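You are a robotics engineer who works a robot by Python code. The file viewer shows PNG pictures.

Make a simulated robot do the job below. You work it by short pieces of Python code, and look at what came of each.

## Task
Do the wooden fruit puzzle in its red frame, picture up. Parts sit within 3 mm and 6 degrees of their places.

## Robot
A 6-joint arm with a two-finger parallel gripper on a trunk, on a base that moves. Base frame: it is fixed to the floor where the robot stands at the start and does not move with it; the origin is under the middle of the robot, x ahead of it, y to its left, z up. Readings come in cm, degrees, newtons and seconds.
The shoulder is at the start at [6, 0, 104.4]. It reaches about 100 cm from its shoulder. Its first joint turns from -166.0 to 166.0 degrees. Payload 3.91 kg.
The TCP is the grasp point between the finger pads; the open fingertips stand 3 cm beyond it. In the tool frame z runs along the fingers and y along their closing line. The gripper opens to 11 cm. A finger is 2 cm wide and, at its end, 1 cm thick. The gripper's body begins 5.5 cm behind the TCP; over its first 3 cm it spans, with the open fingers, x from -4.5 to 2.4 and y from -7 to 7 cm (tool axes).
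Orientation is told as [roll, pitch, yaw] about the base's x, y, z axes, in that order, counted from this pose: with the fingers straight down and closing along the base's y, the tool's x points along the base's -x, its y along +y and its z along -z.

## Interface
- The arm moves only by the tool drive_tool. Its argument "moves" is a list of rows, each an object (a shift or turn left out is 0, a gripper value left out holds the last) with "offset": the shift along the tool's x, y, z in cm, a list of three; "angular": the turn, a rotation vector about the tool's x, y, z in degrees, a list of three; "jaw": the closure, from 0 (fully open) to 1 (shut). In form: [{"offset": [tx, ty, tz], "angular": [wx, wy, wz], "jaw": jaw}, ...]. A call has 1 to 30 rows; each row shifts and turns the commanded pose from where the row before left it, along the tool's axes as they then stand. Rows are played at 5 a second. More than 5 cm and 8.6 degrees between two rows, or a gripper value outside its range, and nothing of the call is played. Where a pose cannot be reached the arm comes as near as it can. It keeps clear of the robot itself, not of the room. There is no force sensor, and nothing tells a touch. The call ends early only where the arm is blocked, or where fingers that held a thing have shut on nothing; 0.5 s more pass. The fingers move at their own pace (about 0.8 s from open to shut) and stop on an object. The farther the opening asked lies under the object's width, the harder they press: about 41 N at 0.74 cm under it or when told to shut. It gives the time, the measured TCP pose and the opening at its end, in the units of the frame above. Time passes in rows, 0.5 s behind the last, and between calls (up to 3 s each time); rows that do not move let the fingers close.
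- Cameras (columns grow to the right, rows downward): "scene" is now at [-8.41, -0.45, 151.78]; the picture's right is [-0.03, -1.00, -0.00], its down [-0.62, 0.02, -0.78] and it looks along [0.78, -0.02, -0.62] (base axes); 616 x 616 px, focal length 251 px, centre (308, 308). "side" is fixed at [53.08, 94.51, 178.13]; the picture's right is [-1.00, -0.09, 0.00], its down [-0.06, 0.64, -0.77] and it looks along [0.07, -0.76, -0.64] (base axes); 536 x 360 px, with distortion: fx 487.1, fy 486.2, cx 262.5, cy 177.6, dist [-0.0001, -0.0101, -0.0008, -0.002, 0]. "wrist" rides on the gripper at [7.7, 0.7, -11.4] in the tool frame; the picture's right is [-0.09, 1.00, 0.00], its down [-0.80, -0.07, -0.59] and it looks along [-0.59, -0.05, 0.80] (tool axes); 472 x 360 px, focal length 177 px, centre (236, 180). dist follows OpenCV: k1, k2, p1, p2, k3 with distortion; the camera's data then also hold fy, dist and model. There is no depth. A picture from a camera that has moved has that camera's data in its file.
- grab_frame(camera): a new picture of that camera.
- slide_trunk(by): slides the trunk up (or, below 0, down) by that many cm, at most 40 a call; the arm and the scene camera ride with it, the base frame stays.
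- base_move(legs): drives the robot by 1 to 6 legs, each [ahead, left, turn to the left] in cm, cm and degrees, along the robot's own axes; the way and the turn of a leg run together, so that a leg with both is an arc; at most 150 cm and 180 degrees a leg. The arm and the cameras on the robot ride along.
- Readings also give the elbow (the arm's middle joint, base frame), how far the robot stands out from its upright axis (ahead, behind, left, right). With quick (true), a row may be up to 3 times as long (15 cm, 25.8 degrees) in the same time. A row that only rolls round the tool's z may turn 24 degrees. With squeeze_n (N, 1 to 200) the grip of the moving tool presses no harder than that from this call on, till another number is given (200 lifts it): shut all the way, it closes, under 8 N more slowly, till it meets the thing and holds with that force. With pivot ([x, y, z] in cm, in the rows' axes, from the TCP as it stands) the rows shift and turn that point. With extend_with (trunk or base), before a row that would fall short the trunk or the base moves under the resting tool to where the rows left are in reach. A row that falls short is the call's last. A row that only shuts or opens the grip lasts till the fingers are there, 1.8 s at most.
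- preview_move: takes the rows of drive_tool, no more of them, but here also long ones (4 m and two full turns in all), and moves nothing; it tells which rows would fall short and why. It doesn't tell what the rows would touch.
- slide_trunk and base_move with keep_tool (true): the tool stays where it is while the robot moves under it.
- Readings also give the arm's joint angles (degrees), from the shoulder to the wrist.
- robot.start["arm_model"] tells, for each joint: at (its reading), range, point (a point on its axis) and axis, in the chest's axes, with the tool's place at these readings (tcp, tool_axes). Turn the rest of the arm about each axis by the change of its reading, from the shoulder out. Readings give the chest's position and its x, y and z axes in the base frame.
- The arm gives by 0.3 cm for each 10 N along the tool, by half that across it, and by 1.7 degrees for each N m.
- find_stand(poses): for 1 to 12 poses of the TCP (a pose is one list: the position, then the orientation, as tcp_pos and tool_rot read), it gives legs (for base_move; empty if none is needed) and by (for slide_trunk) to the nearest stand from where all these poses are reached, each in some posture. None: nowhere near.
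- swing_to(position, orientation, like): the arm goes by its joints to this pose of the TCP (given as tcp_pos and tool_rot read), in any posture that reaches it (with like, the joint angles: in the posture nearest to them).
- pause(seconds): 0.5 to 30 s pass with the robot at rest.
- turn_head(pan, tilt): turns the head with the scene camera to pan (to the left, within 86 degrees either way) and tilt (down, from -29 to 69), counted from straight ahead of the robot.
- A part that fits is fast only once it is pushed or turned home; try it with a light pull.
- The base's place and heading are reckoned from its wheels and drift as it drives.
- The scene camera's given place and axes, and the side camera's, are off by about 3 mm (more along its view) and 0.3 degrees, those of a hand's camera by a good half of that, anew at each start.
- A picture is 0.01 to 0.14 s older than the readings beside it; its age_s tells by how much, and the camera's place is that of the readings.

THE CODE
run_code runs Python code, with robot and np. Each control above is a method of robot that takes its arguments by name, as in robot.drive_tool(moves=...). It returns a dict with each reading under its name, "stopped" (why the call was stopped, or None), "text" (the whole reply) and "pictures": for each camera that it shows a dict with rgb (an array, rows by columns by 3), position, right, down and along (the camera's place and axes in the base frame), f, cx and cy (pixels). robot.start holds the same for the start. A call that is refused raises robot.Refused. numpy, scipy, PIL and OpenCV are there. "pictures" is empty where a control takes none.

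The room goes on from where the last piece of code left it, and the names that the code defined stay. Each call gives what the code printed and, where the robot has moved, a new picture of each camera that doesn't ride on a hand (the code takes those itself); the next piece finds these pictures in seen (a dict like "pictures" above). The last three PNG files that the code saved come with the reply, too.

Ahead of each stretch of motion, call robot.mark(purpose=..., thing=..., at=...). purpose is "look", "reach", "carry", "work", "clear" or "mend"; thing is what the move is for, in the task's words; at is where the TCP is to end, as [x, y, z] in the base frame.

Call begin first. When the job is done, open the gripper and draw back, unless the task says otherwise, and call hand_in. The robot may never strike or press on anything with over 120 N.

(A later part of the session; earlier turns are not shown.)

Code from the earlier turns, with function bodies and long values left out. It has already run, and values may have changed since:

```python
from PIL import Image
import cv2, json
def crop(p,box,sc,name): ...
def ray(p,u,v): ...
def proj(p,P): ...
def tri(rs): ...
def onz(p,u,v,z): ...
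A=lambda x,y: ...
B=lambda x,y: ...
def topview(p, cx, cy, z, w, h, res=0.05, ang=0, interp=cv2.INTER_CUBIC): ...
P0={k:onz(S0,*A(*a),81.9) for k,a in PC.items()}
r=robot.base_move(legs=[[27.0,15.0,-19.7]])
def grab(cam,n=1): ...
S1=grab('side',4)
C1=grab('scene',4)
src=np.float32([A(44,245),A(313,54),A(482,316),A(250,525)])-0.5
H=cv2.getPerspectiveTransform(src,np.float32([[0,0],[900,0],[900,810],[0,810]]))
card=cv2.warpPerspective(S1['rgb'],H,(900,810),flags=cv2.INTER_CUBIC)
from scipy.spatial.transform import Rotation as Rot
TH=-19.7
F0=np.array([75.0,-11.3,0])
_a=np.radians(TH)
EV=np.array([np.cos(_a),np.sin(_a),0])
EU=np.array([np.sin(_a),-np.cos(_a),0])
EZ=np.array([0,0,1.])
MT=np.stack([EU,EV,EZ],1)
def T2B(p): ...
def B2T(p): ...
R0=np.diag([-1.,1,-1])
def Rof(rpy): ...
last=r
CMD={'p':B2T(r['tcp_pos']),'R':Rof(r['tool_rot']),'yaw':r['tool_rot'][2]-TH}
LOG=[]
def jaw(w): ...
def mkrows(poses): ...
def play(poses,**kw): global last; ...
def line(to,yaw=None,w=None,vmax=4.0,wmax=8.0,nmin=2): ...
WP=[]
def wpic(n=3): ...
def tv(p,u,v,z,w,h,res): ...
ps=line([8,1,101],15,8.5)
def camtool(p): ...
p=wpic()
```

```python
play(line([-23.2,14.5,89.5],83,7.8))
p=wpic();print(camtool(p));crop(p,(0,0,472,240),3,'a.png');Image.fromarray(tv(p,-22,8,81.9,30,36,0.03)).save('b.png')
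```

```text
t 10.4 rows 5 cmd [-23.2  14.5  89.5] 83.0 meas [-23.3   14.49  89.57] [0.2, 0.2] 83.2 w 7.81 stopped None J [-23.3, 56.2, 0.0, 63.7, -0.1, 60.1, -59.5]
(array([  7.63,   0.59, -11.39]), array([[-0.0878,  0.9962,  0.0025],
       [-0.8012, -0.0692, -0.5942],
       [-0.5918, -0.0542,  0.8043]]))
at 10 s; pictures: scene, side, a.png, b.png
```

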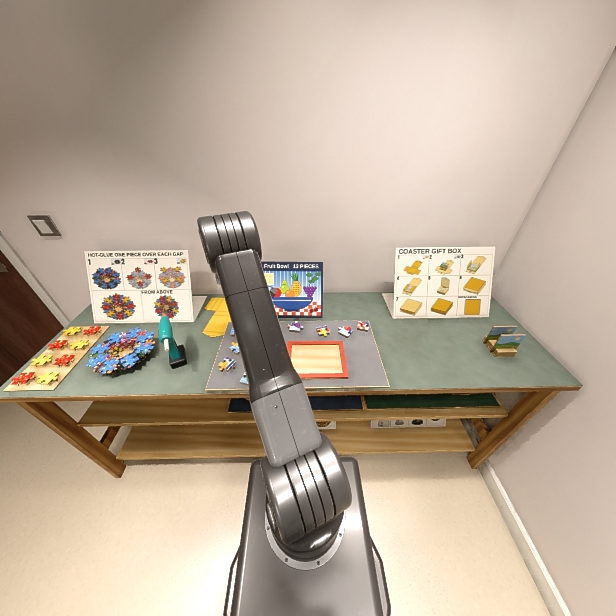

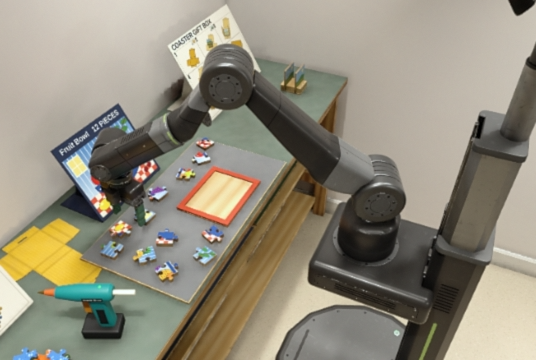

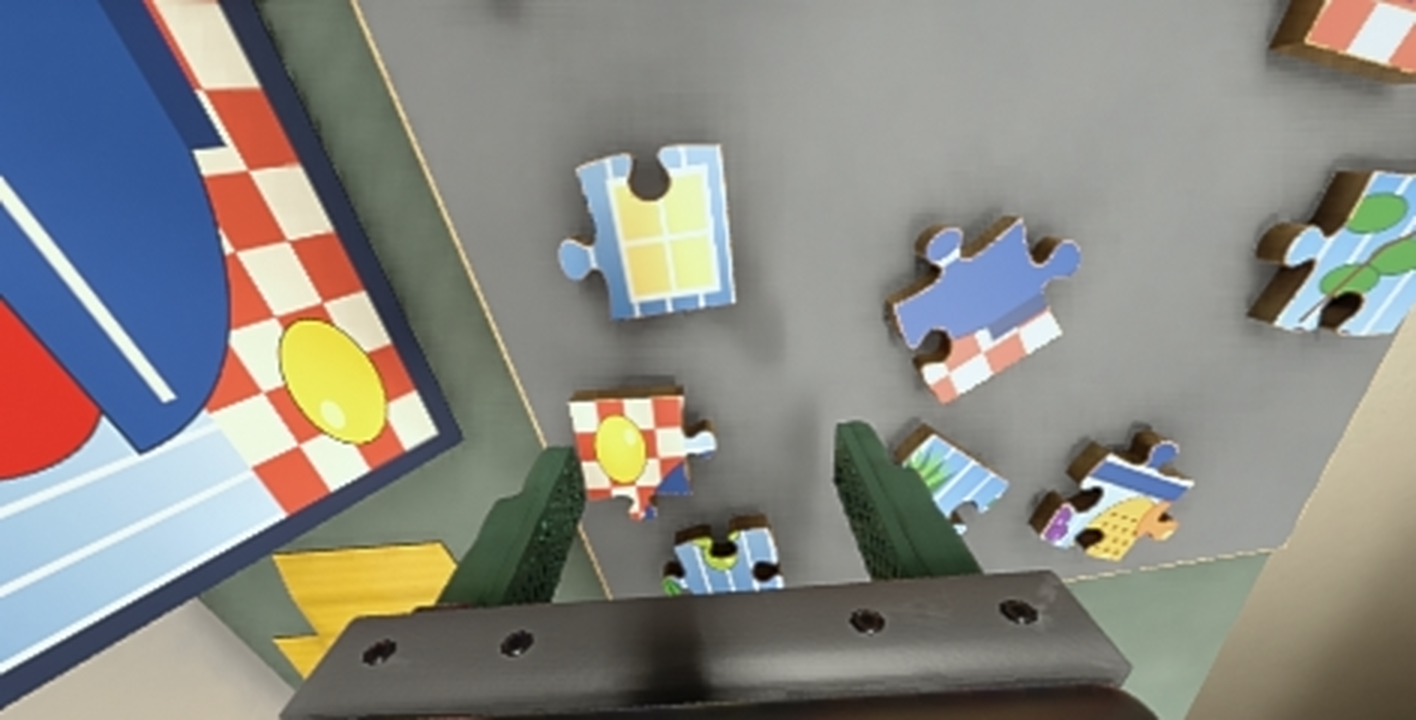

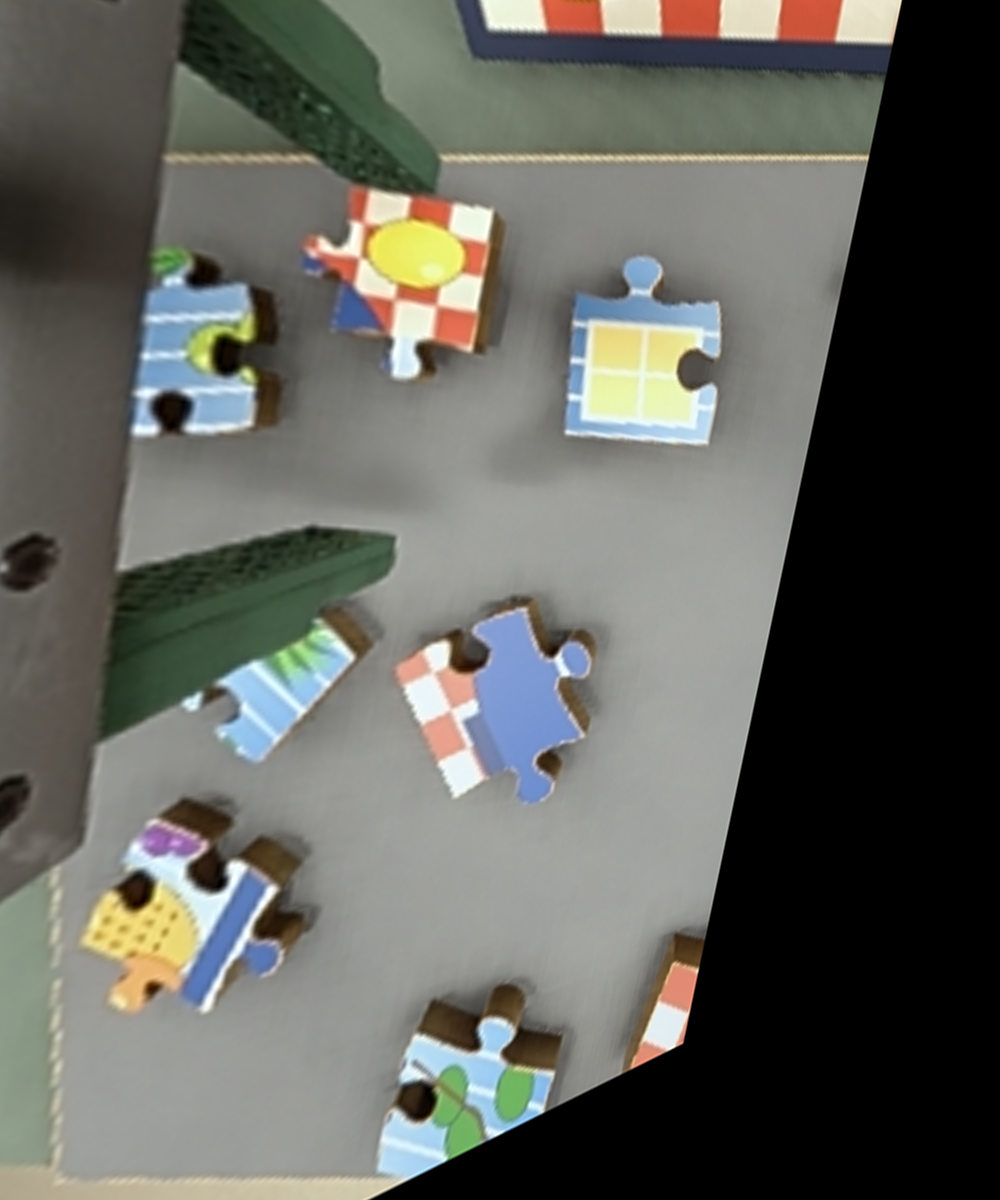

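```python
# cameras in table coordinates
HE_t=np.array([7.68,0.67,-11.39]); HE_R=Rot.from_matrix(np.array([[-0.0877,0.9962,0.0015],[-0.8011,-0.0697,-0.5945],[-0.5921,-0.0532,0.8041]]).T).as_matrix()
def mkcam(rgb,t,R): return {'rgb':rgb,'position':np.array(t),'right':R[:,0],'down':R[:,1],'along':R[:,2],'f':177.0,'cx':236.,'cy':180.}
def camT(p):
    R=MT.T@np.stack([p['right'],p['down'],p['along']],1); q=dict(p); q.update(position=B2T(p['position']),right=R[:,0],down=R[:,1],along=R[:,2]); return q
def rect(c,u,v,z,w,h,res=0.03,ang=0,interp=cv2.INTER_CUBIC):
    W=int(round(w/res));H=int(round(h/res));a=np.radians(ang)
    X,Y=np.meshgrid((np.arange(W)+.5-W/2)*res,(H/2-np.arange(H)-.5)*res)
    P=np.stack([u+X*np.cos(a)-Y*np.sin(a),v+X*np.sin(a)+Y*np.cos(a),np.full_like(X,z)],-1)
    q=proj(c,P).astype(np.float32)-0.5
    return cv2.remap(c['rgb'],q[...,0],q[...,1],interp)
def overlay(c,box,sc,polys,name=None):
    im=np.array(Image.fromarray(c['rgb']).crop(box).resize((int((box[2]-box[0])*sc),int((box[3]-box[1])*sc)),Image.BICUBIC))
    for P in polys:
        q=(proj(c,P)-box[:2])*sc-0.5
        cv2.polylines(im,[(q*16).astype(np.int32)],True,(255,0,255),1,cv2.LINE_AA,4)
    if name: Image.fromarray(im).save(name)
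    return im
ims=[]
for p in WP:
    c=mkcam(np.clip(255*(p['rgb']/255.)**0.6,0,255).astype(np.uint8),HE_t,HE_R);h=p['w']/2
    ims.append(overlay(c,(150,130,320,185),8,[np.array([[1,sg*h,3],[-1,sg*h,3],[-1,sg*h,0],[1,sg*h,0]]) for sg in(1,-1)]+[np.array([[1,sg*h,3],[1,sg*(h+1),3]]) for sg in(1,-1)]))
Image.fromarray(np.vstack(ims)).save('a.png')
PT={'window':(-17.7,14.9),'lemon':(-24.5,17.9),'bowlA':(-22,5),'leaf':(-23,-7.7),'pine':(-31.5,-1.3),'bowlB':(-15.2,-5.7),'pear':(3.2,14.4),'grape':(-7.8,16.9)}
PT['lemon']=(-23.4,14.9)
for p in WP: print(camT(p)['position'].round(2))
Image.fromarray(np.vstack([np.hstack([rect(camT(p),*PT[k],81.9,8,8,0.04) for k in PT]) for p in WP])).save('b.png')
```

```text
[  8.95  -6.73 112.28]
[ -6.36   4.88 106.89]
[-15.83  13.05 100.99]
at 10 s; pictures: a.png, b.png
```

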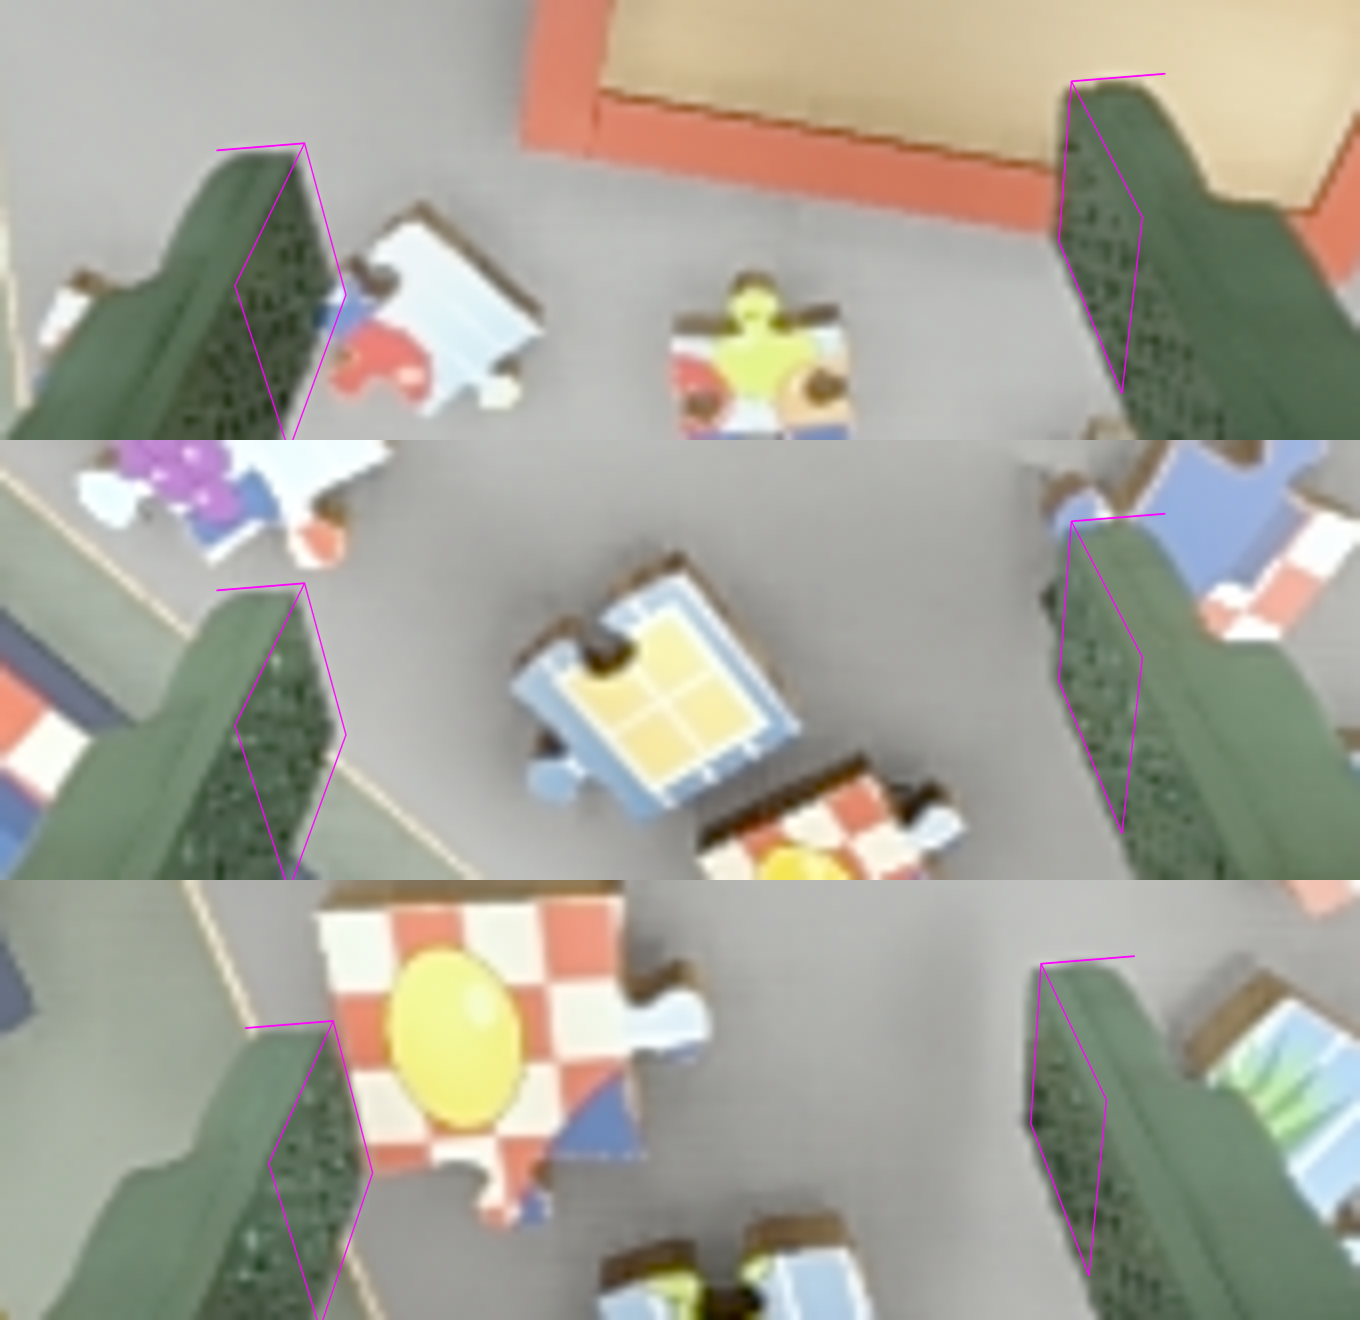

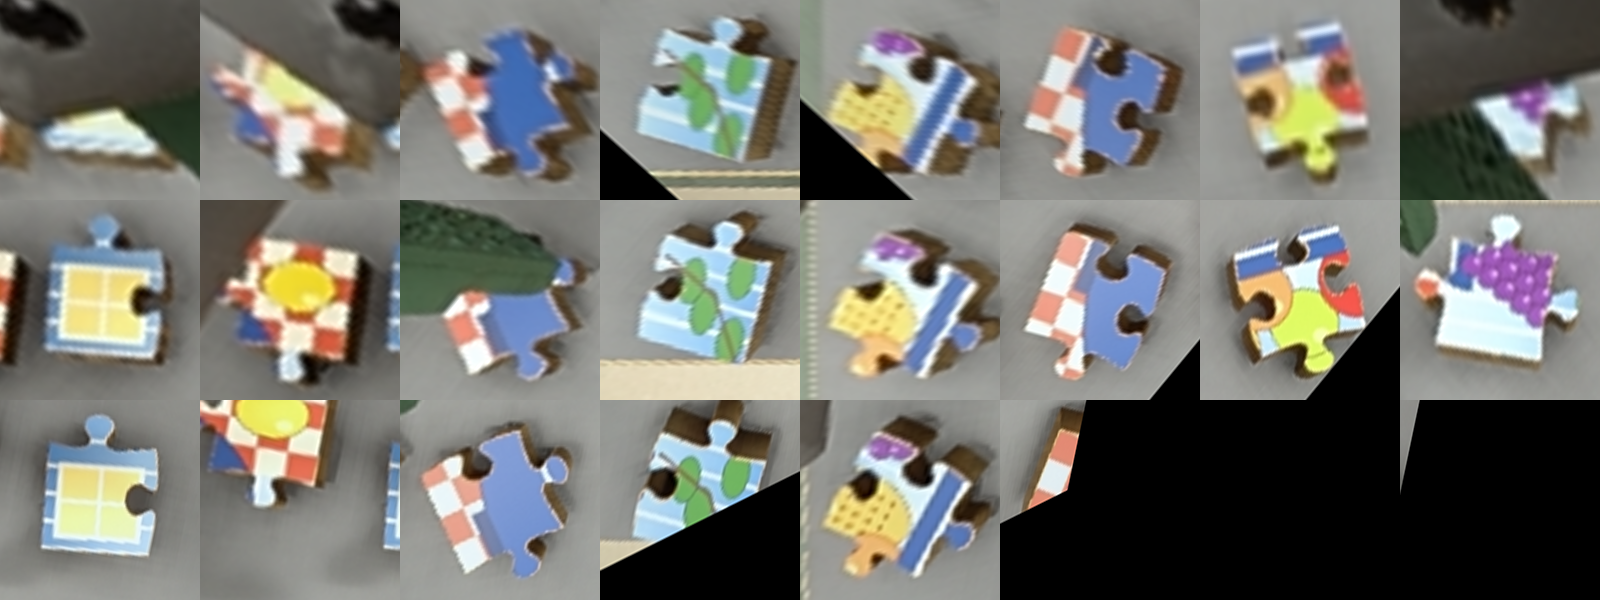

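```python
S2=grab('side',3);p=wpic()
Image.fromarray(np.vstack([tv(q,-15,10,81.9,50,26,0.05) for q in (S1,S2)])).save('a.png')
Image.fromarray(np.hstack([rect(camT(q),-23.5,16,81.9,14,12,0.025) for q in WP[1:]])).save('b.png')
```

```text
at 10 s; pictures: a.png, b.png
```

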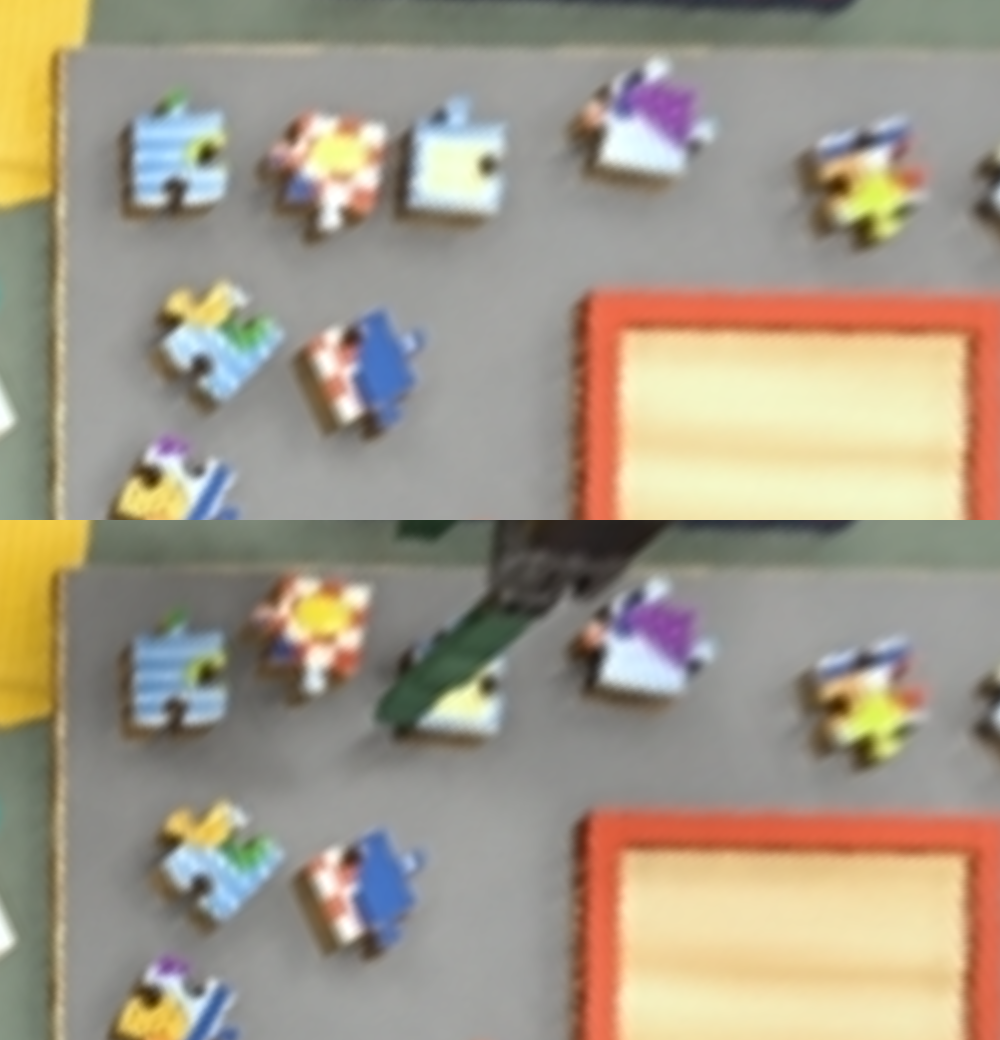

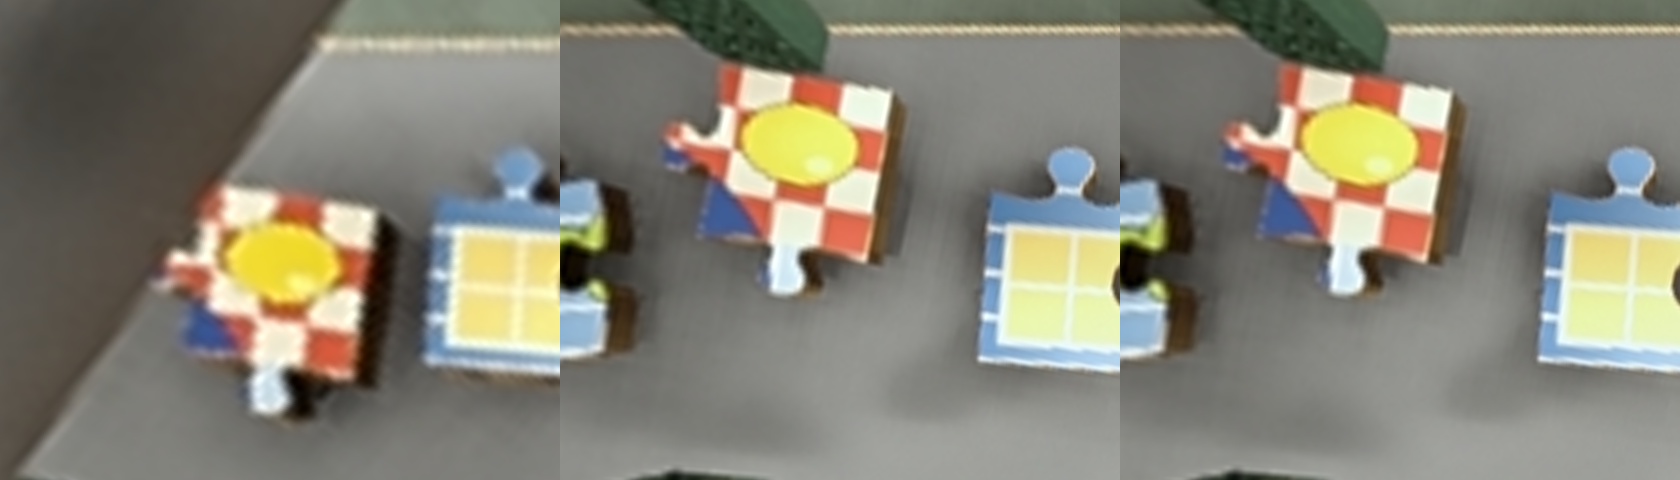

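```python
from scipy.optimize import least_squares
from scipy import ndimage as ndi
WP.pop(3)
def gripmask(p):
    # True where the picture shows the world
    m=np.ones((360,472),np.uint8);c=mkcam(None,HE_t,HE_R);h=p['w']/2
    cv2.fillPoly(m,[np.array([[112,202],[354,187],[380,222],[440,300],[440,360],[40,360],[40,310],[90,236]])],0)
    for sg in(1,-1):
        for (z0,z1,t) in((3.1,-5.5,1.1),(0.9,-5.5,1.6),(-2.5,-5.5,1.9)):
            P=np.array([[x,sg*y,z] for x in(-1.1,1.1) for y in(h-.08,h+t) for z in(z0,z1)])
            cv2.fillConvexPoly(m,cv2.convexHull(np.round(proj(c,P)-.5).astype(np.int32)),0)
    m[:2]=0;m[:,:2]=0;m[:,-2:]=0
    return m
def samp(img,q,order=1):
    q=np.asarray(q)-0.5
    if img.ndim==2: return ndi.map_coordinates(img,[q[...,1],q[...,0]],order=order,mode='constant')
    return np.stack([ndi.map_coordinates(img[...,k],[q[...,1],q[...,0]],order=order,mode='nearest') for k in range(img.shape[2])],-1)
CT=[camT(p) for p in WP]
best={'window':2,'lemon':2,'bowlA':2,'leaf':1,'pine':2,'bowlB':1,'pear':1,'grape':1}
POSE={'window':[-17.75,14.95,86],'lemon':[-24.55,17.95,172.5],'bowlA':[-22.2,5.05,-65],'leaf':[-22.95,-7.5,-104],'pine':[-31.2,-1.45,62],'bowlB':[-15.3,-5.6,-112],'pear':[3.15,14.6,196],'grape':[-7.85,16.85,-98]}
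def grid(im,w,res,cell=4.4):
    im=im.copy();c=w/2/res-.5;h=cell/2/res
    for sx in(1,-1):
        for sy in(1,-1):
            x,y=c+sx*h,c+sy*h
            for dx,dy in((sx,0),(0,sy)): cv2.line(im,(int(x*16),int(y*16)),(int((x+dx*14)*16),int((y+dy*14)*16)),(255,0,255),1,cv2.LINE_AA,4)
    return im
ims=[grid(rect(CT[best[k]],*POSE[k][:2],81.9,8,8,0.02,POSE[k][2]),8,0.02) for k in POSE]
Image.fromarray(np.vstack([np.hstack(ims[:4]),np.hstack(ims[4:])])).save('a.png')
Image.fromarray((WP[2]['rgb']*(0.5+0.5*gripmask(WP[2])[...,None])).astype(np.uint8)).resize((944,720)).save('b.png')
```

```text
at 10 s; pictures: a.png, b.png
```

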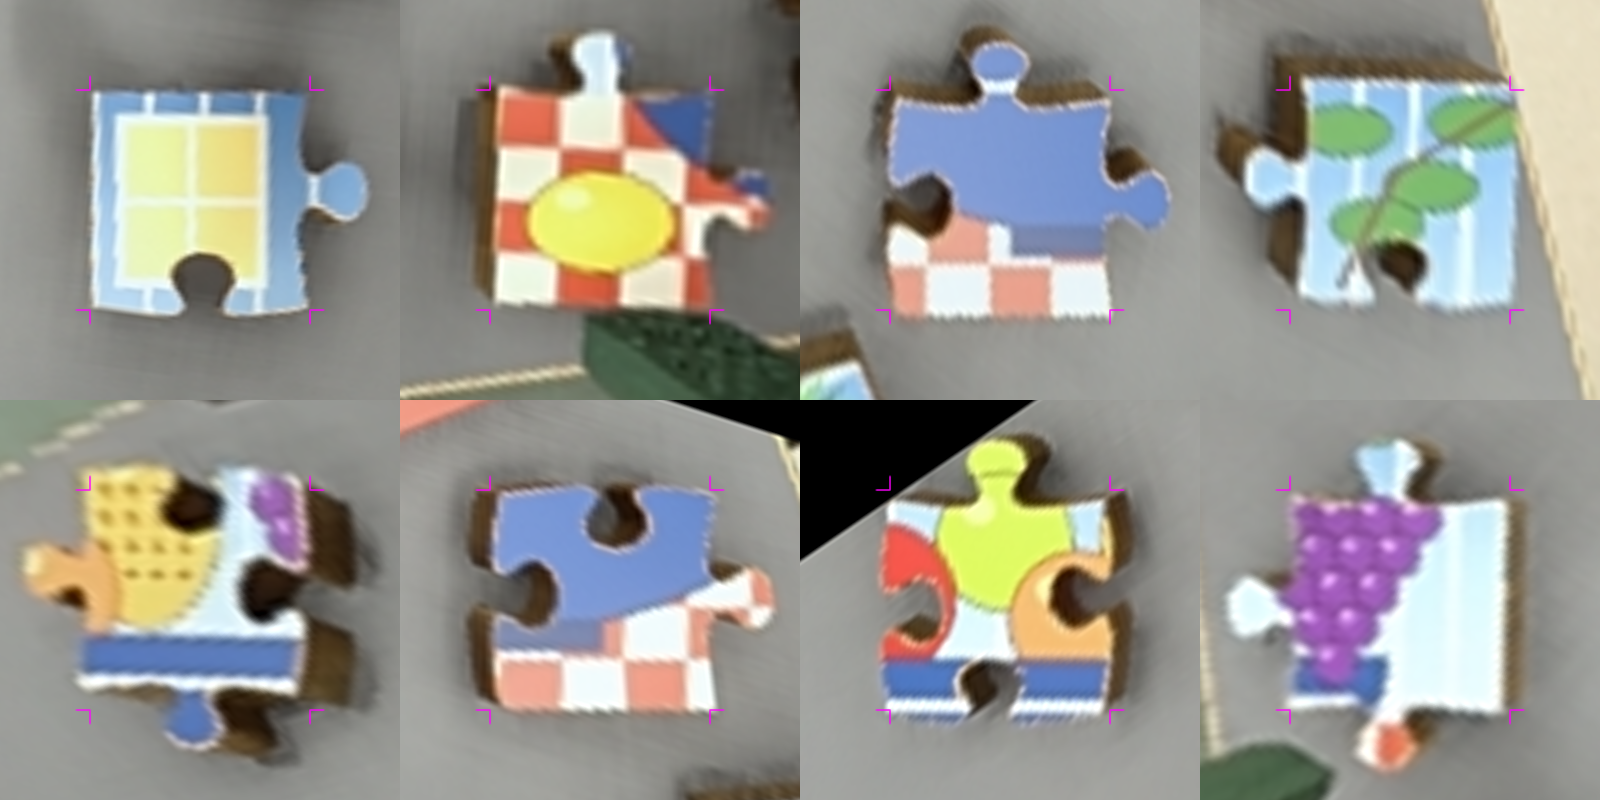

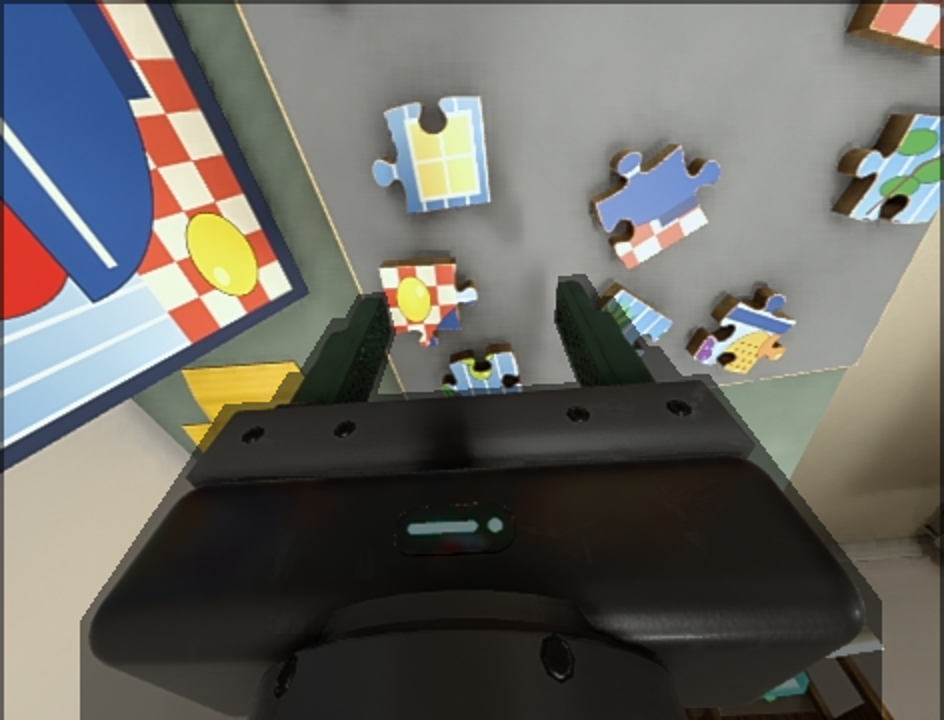

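```python
CELL={'window':(0,0),'peartop':(0,1),'pinetop':(0,2),'leaf':(0,3),'apple':(1,0),'pear':(1,1),'pine':(1,2),'grape':(1,3),'lemon':(2,0),'bowlA':(2,1),'bowlB':(2,2),'cherry':(2,3)}
# sides R,T,L,B : +1 knob, -1 socket, 0 flat
SID={'window':(1,0,0,-1),'peartop':(1,0,-1,-1),'pinetop':(-1,0,-1,1),'leaf':(0,0,1,-1),'apple':(1,1,0,-1),'pear':(-1,1,-1,-1),'pine':(-1,-1,1,1),'grape':(0,1,1,1),'lemon':(1,1,0,0),'bowlA':(1,1,-1,0),'bowlB':(1,-1,-1,0),'cherry':(0,-1,-1,0)}
def r2(a): a=np.radians(a);return np.array([[np.cos(a),-np.sin(a)],[np.sin(a),np.cos(a)]])
def place(X,pose,z):
    Y=np.asarray(X)@r2(pose[2]).T+np.array(pose[:2]);return np.concatenate([Y,np.full(Y.shape[:-1]+(1,),z)],-1)
def inner_pts(k,step=0.06,mg=0.3):
    g=np.arange(-2.15+mg,2.15-mg+1e-6,step);X=np.stack(np.meshgrid(g,g),-1).reshape(-1,2);ok=np.ones(len(X),bool)
    for i,sd in enumerate(SID[k]):
        if sd<0:
            Y=X@r2(90*i); ok&=~((Y[:,0]>0.7)&(abs(Y[:,1])<1.0))
    return X[ok]
def prep(c,sig=0.6):
    c['fl']=cv2.GaussianBlur(c['rgb'].astype(np.float32),(0,0),sig);c['fl2']=cv2.GaussianBlur(c['rgb'].astype(np.float32),(0,0),1.6);c['mask']=gripmask(c).astype(np.float32);return c
for c in CT: prep(c)
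def photores(T,I,X):
    out=[]
    for k in range(3):
        Am=np.column_stack([T,T[:,k]**2/255,np.ones(len(T)),X]); out.append(I[:,k]-Am@np.linalg.lstsq(Am,I[:,k],rcond=None)[0])
    return np.concatenate(out)/ (I.std(0).mean()+1e-6)
def match(k,i,j):
    X=inner_pts(k);Pw=place(X,POSE[k],81.9)
    ok=(samp(CT[i]['mask'],proj(CT[i],Pw))>.99)&(samp(cv2.erode(CT[j]['mask'],np.ones((5,5))),proj(CT[j],Pw))>.99)
    if ok.mean()<0.55: return None
    X=X[ok];T=samp(CT[i]['fl'],proj(CT[i],Pw[ok]))
    def W(x,X): return place(X*(1+x[3]),np.array(POSE[k])+x[:3],81.9)
    x=np.zeros(4)
    for key in('fl2','fl'):
        T=samp(CT[i][key],proj(CT[i],Pw[ok]))
        so=least_squares(lambda x:photores(T,samp(CT[j][key],proj(CT[j],W(x-1,X))),X),x+1,diff_step=2e-3,x_scale=[1,1,30,.5]);x=so.x-1
    m=X.mean(0)[None]
    print(k,i,j,x.round(3),np.sqrt(np.mean(so.fun**2)).round(2))
    return proj(CT[i],place(m,POSE[k],81.9))[0],proj(CT[j],W(x,m))[0]
MT_=[]
for k in best:
    if k=='lemon': continue
    for j in range(3):
        if j!=best[k]:
            m=match(k,best[k],j)
            if m: MT_.append((best[k],j,*m))
def edgepts(c,A_,B_,fn,rng=0.45,n=40,ridge=False):
    A_=np.array(A_,float);B_=np.array(B_,float);d=(B_-A_)/np.linalg.norm(B_-A_);nr=np.array([d[1],-d[0],0]);ts=np.linspace(-rng,rng,61);out=[]
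    img=fn(c['fl'])
    for t in np.linspace(0.04,0.96,n):
        P=A_+(B_-A_)*t+ts[:,None]*nr;q=proj(c,P)
        if samp(c['mask'],q).min()<.99 or ((P-c['position'])@c['along']).min()<1: continue
        v=np.mean([samp(img,proj(c,P+d*e),3 if False else 1) for e in np.linspace(-.25,.25,7)],0)
        g=ndi.gaussian_filter1d(v,3,order=0 if ridge else 1,mode='nearest');g=g-g.min() if ridge else -g
        i=g.argmax()
        if i<6 or i>54: continue
        wv=np.clip(g-0.5*g[i],0,None)*(abs(np.arange(61)-i)<20);out.append(proj(c,A_+(B_-A_)*t+nr*(wv@ts/wv.sum())))
    return np.array(out).reshape(-1,2)
def bp(c,q,z):
    q=np.asarray(q,float);d=c['along']+((q[...,0]-c['cx'])/c['f'])[...,None]*c['right']+((q[...,1]-c['cy'])/c['f'])[...,None]*c['down']
    return c['position']+d*((z-c['position'][2])/d[...,2])[...,None]
red=lambda f:f[...,0]-f[...,1]; lum=lambda f:f.mean(-1); yel=lambda f:f[...,0]+f[...,1]-f[...,2]
def rectc(u,v,w,h,z,a=0): return place(np.array([[w/2,-h/2],[w/2,h/2],[-w/2,h/2],[-w/2,-h/2]]),[u,v,a],z)
ED=[]
for i,c in enumerate(CT):
    for nm,Q,fn,rd in(('fo',rectc(-.2,.55,20.9,16.5,81.9,-.4),red,False),('mat',rectc(-6.1,5.2,59.8,33,80.5,-.2),yel,True)):
        for e in range(4):
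            q=edgepts(c,Q[e],Q[(e+1)%4],fn,0.8 if rd else .6,ridge=rd)
            if len(q)>3:
                W_=bp(c,q,Q[0,2]);co=np.polyfit(W_[:,1-e%2],W_[:,e%2],1)
                ED.append((i,nm,e,q));print(i,nm,e,len(q),np.median(W_[:,e%2]).round(2),np.degrees(co[0]).round(2),np.std(W_[:,e%2]-np.polyval(co,W_[:,1-e%2])).round(3))
```

```text
window 2 1 [ 0.194 -0.021 -0.035 -0.01 ] 0.18
bowlA 2 0 [ 0.16   0.14  -0.017 -0.012] 0.19
leaf 1 0 [-0.05   0.186 -0.295 -0.   ] 0.15
leaf 1 2 [-0.226  0.047  0.32   0.005] 0.14
pine 2 0 [ 0.145  0.197 -0.268  0.023] 0.22
pine 2 1 [ 0.208 -0.044 -0.48   0.006] 0.17
bowlB 1 0 [-0.036  0.172  0.115  0.009] 0.13
pear 1 0 [ 0.019  0.126 -0.196 -0.038] 0.21
0 fo 0 40 10.3 0.3 0.01
0 fo 1 25 8.78 -0.6 0.009
0 fo 2 37 -10.64 0.5 0.008
0 fo 3 40 -7.73 -0.52 0.005
0 mat 0 31 23.18 0.04 0.013
0 mat 2 18 -36.1 -1.62 0.157
0 mat 3 19 -11.78 1.56 0.291
1 fo 1 23 8.84 -0.35 0.006
1 fo 2 36 -10.74 0.4 0.009
1 mat 1 20 21.76 0.11 0.012
1 mat 2 11 -36.49 -0.41 0.02
1 mat 3 13 -11.44 -0.62 0.077
2 mat 1 12 21.84 0.07 0.006
2 mat 2 4 -36.67 -0.01 0.014
2 mat 3 5 -11.43 0.74 0.045
at 10 s; pictures: none, as the robot has not moved
```

```python
def toolR(yaw): return MT.T@Rof([0,0,yaw+TH])
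def rv(v): return Rot.from_rotvec(v,degrees=True).as_matrix()
def lg(R): return Rot.from_matrix(R).as_rotvec(degrees=True)
FT=[([1,-4.23,3],(150+297/8,130+150/8)),([-1,-4.23,3],(150+337/8,130+297/8)),([1,4.23,3],(150+1063/8,130+85/8)),([-1,4.23,3],(150+1054/8,130+243/8))]
def unpack(x):
    he_t=HE_t+x[0:3];he_R=rv(x[3:6])@HE_R;cs=[]
    for i,p in enumerate(WP[:3]):
        y=x[22+6*i:28+6*i];R=rv(y[3:])@toolR(p['cyaw']);t=p['cmd']+y[:3]
        cs.append((mkcam(p['rgb'],t+R@he_t,R@he_R),t,R,y))
    return he_t,he_R,cs
def res(x):
    he_t,he_R,cs=unpack(x);zt,zf,zm=x[9:12];o=[x[0:3]/.18,x[3:6]/.18]
    for (c,t,R,y),p,c0 in zip(cs,WP,CT):
        o+=[(y[:3]-x[6:9])/.08,y[3:]/.25,(t-B2T(p['tcp']))/.1,lg(R@(MT.T@Rof(p['rot'])).T)/.12,(t+R@HE_t-c0['position'])/.1,lg(R@HE_R@np.stack([c0['right'],c0['down'],c0['along']]))/.12]
    for P,q in FT:o.append((proj(mkcam(None,he_t,he_R),P)-q)/.4)
    for i,j,qi,qj in MT_: o.append((proj(cs[j][0],bp(cs[i][0],qi,zt))-qj)/.15)
    for i,nm,e,q in ED:
        g=x[12:17] if nm=='fo' else x[17:22]
        Y=(bp(cs[i][0],q,zf if nm=='fo' else zm)[:,:2]-g[:2])@r2(g[4]+90*e)
        o.append((Y[:,0]-g[2+e%2]/2)/(.03 if nm=='fo' else .08))
    return np.concatenate(o)
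x=np.zeros(40);x[9:22]=[81.9,81.9,80.5,-.2,.55,20.9,16.5,-.4,-6.3,5.2,59.8,33,-.2]
so=least_squares(res,x,loss='cauchy',f_scale=2);x=so.x;sd=np.sqrt(np.diag(np.linalg.inv(so.jac.T@so.jac)))
np.set_printoptions(suppress=True,linewidth=170,precision=3)
for nm,sl in(('he',slice(0,6)),('off',slice(6,9)),('z',slice(9,12)),('frame',slice(12,17)),('mat',slice(17,22)),('p0',slice(22,28)),('p1',slice(28,34)),('p2',slice(34,40))): print(nm,x[sl],sd[sl])
print(so.fun[60:84])
XBA=x;he_t,he_R,cs=unpack(x)
crop(WP[0],(205,30,420,175),7,'a.png')
crop(WP[2],(340,0,472,120),8,'b.png')
```

```text
he [ 0.     0.06   0.001 -0.015  0.124 -0.169] [0.042 0.037 0.062 0.089 0.09  0.143]
off [-0.31  -0.209 -0.031] [0.092 0.08  0.076]
z [81.855 81.561 79.584] [0.125 0.124 0.172]
frame [-0.282  0.428 21.184 16.727 -0.249] [0.062 0.062 0.073 0.058 0.148]
mat [-6.967  5.045 61.064 34.341  0.264] [0.075 0.066 0.276 0.16  0.156]
p0 [-0.311 -0.261 -0.107 -0.115  0.052 -0.048] [0.071 0.068 0.051 0.075 0.067 0.06 ]
p1 [-0.408 -0.235 -0.047 -0.335  0.011  0.292] [0.052 0.049 0.046 0.071 0.067 0.058]
p2 [-0.063  0.053  0.098 -0.093 -0.201  0.188] [0.063 0.062 0.05  0.083 0.072 0.066]
[ 0.092 -1.264  0.509  0.182  0.208  0.358 -0.829  0.945 -0.707  1.1   -0.71  -0.622 -0.661 -0.543  0.493 -0.829 -0.777 -1.644  0.248  0.731  0.579 -0.845  1.185 -0.872]
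at 10 s; pictures: a.png, b.png
```

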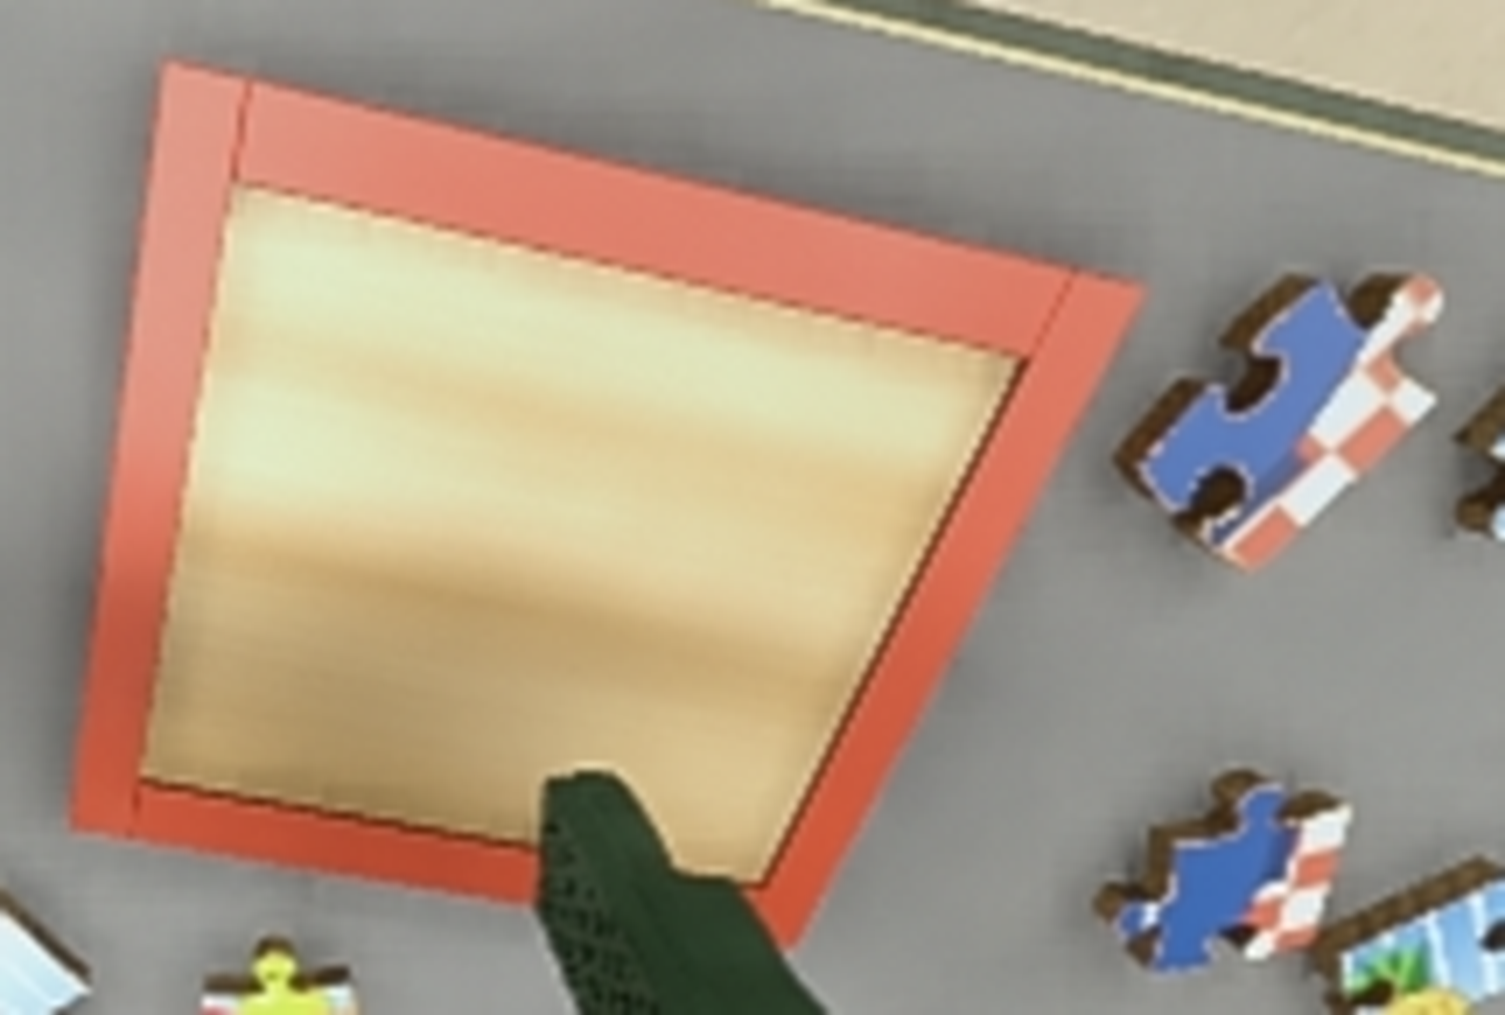

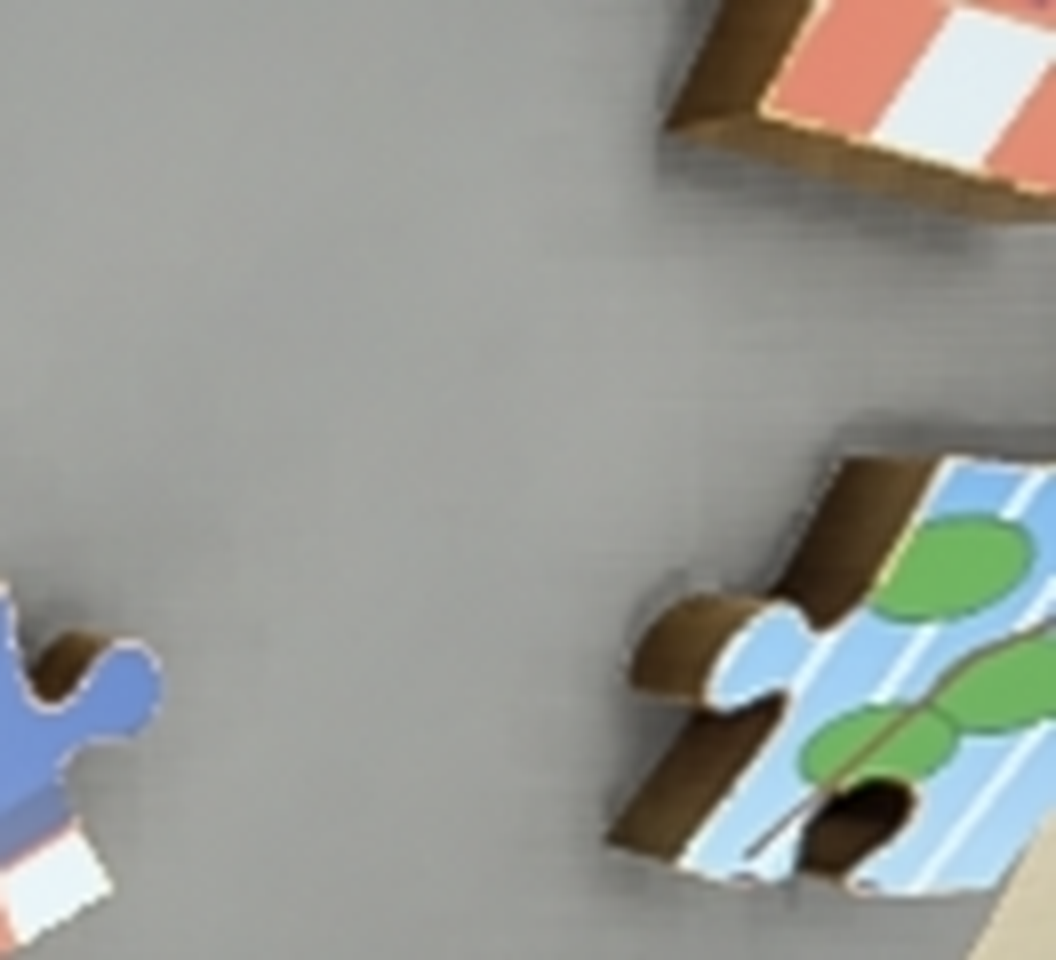

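```python
ED=[e for e in ED if not(e[1]=='mat' and (e[2]==3 or (e[0]==0 and e[2]==2)))]
for i,c in enumerate(CT):
    Q=rectc(-6.6,5.2,59.7,33.2,80.5,0)
    for e in (3,2):
        if e==2 and i>0: continue
        q=edgepts(c,Q[e],Q[(e+1)%4],yel,.45,ridge=True)
        if len(q)>3:
            W_=bp(c,q,80.5);print(i,e,W_[:,e%2].round(2));ED.append((i,'mat',e,q))
so=least_squares(res,x,loss='soft_l1',f_scale=2);x=so.x;sd=np.sqrt(np.diag(np.linalg.inv(so.jac.T@so.jac)))
for nm,sl in(('he',slice(0,6)),('off',slice(6,9)),('z',slice(9,12)),('frame',slice(12,17)),('mat',slice(17,22)),('p0',slice(22,28)),('p1',slice(28,34)),('p2',slice(34,40))): print(nm,x[sl],sd[sl])
XBA=x;he_t,he_R,cs=unpack(x)
CB=[dict(c0,**c[0]) for c0,c in zip(CT,cs)]
zt=x[9];zf=x[10]
for top,bot in(((760,108),(664,130)),((678,866),(606,839)),((945,460),(842,457))):
    f=lambda a:np.array([340+a[0]/8,a[1]/8]);P=bp(CB[2],f(top),zt)
    s_=least_squares(lambda t:proj(CB[2],P-[0,0,t[0]])-f(bot),[1.]);print('thick',s_.x,s_.fun)
c=CB[0]
for lab,P in(('left',lambda t,s:np.array([-8.8+t,s,zf])),('top',lambda t,s:np.array([4+s,7.1-t,zf]))):
    print(lab)
    for t in np.arange(-.6,.7,.1): print(round(t,1),np.mean([samp(c['rgb'].astype(float),proj(c,P(t,s_))[None])[0] for s_ in np.linspace(-2,2,41)],0).round())
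```

```text
0 3 [-11.66 -11.66 -11.66 -11.66 -11.65 -11.65 -11.66 -11.65 -11.64 -11.64 -11.64 -11.64 -11.64 -11.64 -11.64 -11.63 -11.53]
0 2 [-36.57 -36.38 -36.38 -36.3  -36.22 -36.24 -36.25 -36.24 -36.25 -36.23 -36.24 -36.24 -36.2  -36.23 -36.22 -36.23 -36.22]
1 3 [-11.22 -11.23 -11.29 -11.33 -11.32 -11.34 -11.38 -11.35 -11.39 -11.35 -11.35 -11.35 -11.34 -11.36]
2 3 [-11.3  -11.35 -11.64 -11.3  -11.34]
he [-0.004  0.057 -0.011 -0.007  0.169 -0.206] [0.04  0.034 0.06  0.079 0.082 0.128]
off [-0.275 -0.166 -0.022] [0.077 0.074 0.067]
z [81.826 81.548 79.803] [0.112 0.113 0.143]
frame [-0.258  0.429 21.198 16.744 -0.193] [0.056 0.058 0.063 0.05  0.132]
mat [-6.874  5.068 60.772 34.031  0.272] [0.065 0.061 0.22  0.131 0.141]
p0 [-0.303 -0.245 -0.089 -0.104  0.012 -0.026] [0.062 0.061 0.049 0.07  0.061 0.057]
p1 [-0.398 -0.222 -0.045 -0.381  0.048  0.315] [0.047 0.047 0.045 0.071 0.062 0.054]
p2 [-0.076  0.027  0.078 -0.075 -0.215  0.155] [0.056 0.058 0.048 0.077 0.071 0.062]
thick [1.127] [-0.088 -0.468]
thick [1.159] [-0.179  0.588]
thick [1.201] [ 0.    -0.001]
left
-0.6 [205. 104.  78.]
-0.5 [197. 104.  78.]
-0.4 [173.  92.  64.]
-0.3 [145.  78.  48.]
-0.2 [147.  93.  59.]
-0.1 [178. 136.  98.]
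-0.0 [204. 170. 128.]
0.1 [208. 179. 133.]
0.2 [206. 179. 131.]
0.3 [204. 178. 129.]
0.4 [206. 180. 130.]
0.5 [208. 182. 132.]
0.6 [210. 184. 134.]
top
-0.6 [187.  78.  52.]
-0.5 [187.  78.  52.]
-0.4 [186.  79.  53.]
-0.3 [184.  81.  56.]
-0.2 [180.  83.  57.]
-0.1 [164.  77.  49.]
-0.0 [139.  64.  34.]
0.1 [129.  67.  35.]
0.2 [143.  94.  58.]
0.3 [158. 118.  79.]
0.4 [160. 127.  85.]
0.5 [158. 128.  84.]
0.6 [156. 128.  83.]
at 10 s; pictures: none, as the robot has not moved
```

```python
ED=[e for e in ED if not(e[1]=='mat' and e[2]==3)]
so=least_squares(res,x,loss='soft_l1',f_scale=2);x=so.x;sd=np.sqrt(np.diag(np.linalg.inv(so.jac.T@so.jac)))
for nm,sl in(('he',slice(0,6)),('off',slice(6,9)),('z',slice(9,12)),('frame',slice(12,17)),('mat',slice(17,22)),('p0',slice(22,28)),('p1',slice(28,34)),('p2',slice(34,40))): print(nm,x[sl],sd[sl])
XBA=x;he_t,he_R,cs=unpack(x)
CB=[dict(c0,**c[0]) for c0,c in zip(CT,cs)]
zt=x[9];zf=x[10]
def gridim(c,pose,z,w=7.6,res=0.01):
    im=rect(c,pose[0],pose[1],z,w,w,res,pose[2]).copy();n=im.shape[0]
    for a in np.arange(-3.5,3.6,.5):
        for b in np.arange(-3.5,3.6,.5):
            cv2.circle(im,(int(n/2+a/res),int(n/2-b/res)),2 if a%1==0 and b%1==0 else 1,(255,0,255),-1)
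    return im
Image.fromarray(np.hstack([gridim(CB[2],POSE[k],zt) for k in('lemon','window')])).save('a.png')
```

```text
he [ 0.004  0.064 -0.01   0.023  0.145 -0.218] [0.04  0.034 0.06  0.08  0.082 0.129]
off [-0.274 -0.173 -0.02 ] [0.078 0.076 0.066]
z [81.836 81.531 79.707] [0.112 0.112 0.195]
frame [-0.251  0.431 21.211 16.755 -0.2  ] [0.056 0.058 0.063 0.05  0.133]
mat [ -6.606 -37.159  60.93  118.649   0.391] [  20171.643 2953564.867       0.318 5907267.505       0.146]
p0 [-0.298 -0.242 -0.084 -0.144  0.012 -0.051] [0.062 0.061 0.049 0.068 0.063 0.056]
p1 [-0.404 -0.245 -0.037 -0.287  0.014  0.285] [0.047 0.046 0.045 0.068 0.064 0.054]
p2 [-0.073  0.048  0.066 -0.156 -0.191  0.21 ] [0.057 0.057 0.047 0.07  0.07  0.062]
at 10 s; pictures: a.png
```

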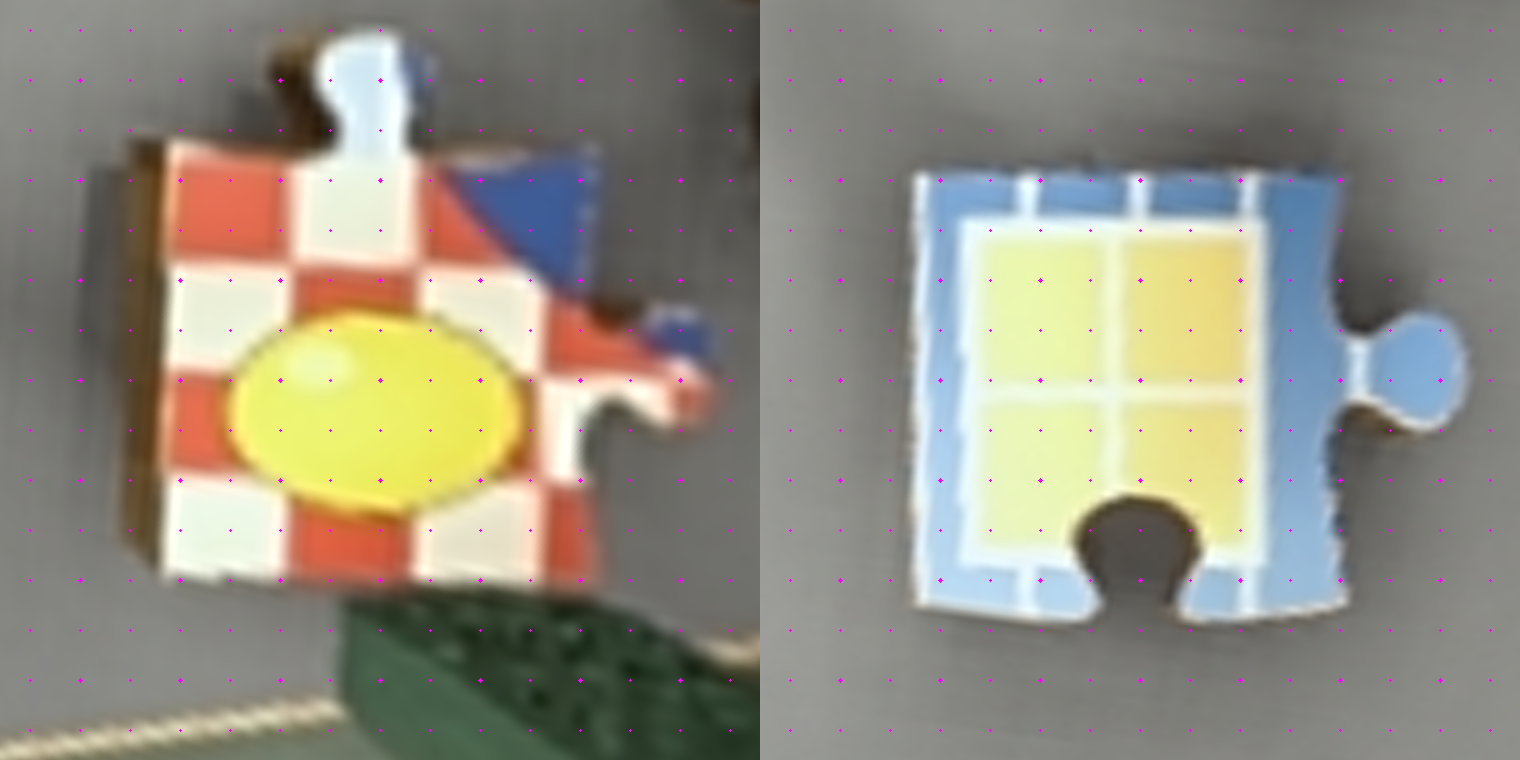

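```python
def settool(t,R):
    CMD['p']=np.array(t,float);CMD['R']=MT@R
    CMD['yaw']=float(CMD['yaw']+((Rot.from_matrix(CMD['R']@R0).as_euler('xyz',degrees=True)[2]-TH-CMD['yaw']+180)%360-180))
settool(cs[2][1],cs[2][2])
robot.mark(purpose='reach',thing='puzzle piece with the lemon',at=[float(a) for a in T2B([-24.58,17.2,84.35])])
play(line([-24.58,17.2,86.3],81.5,7.0,vmax=2))
p=wpic();crop(p,(0,0,472,240),3,'a.png');Image.fromarray(tv(p,-24,10,81.84,24,26,0.03)).save('b.png')
```

```text
t 11.8 rows 4 cmd [-24.58  17.2   86.3 ] 81.5 meas [-24.79  16.93  86.24] [0.0, 0.0] 81.3 w 7.01 stopped None J [-23.5, 62.0, 0.0, 57.6, 0.0, 60.3, -57.4]
at 12 s; pictures: scene, side, a.png, b.png
```

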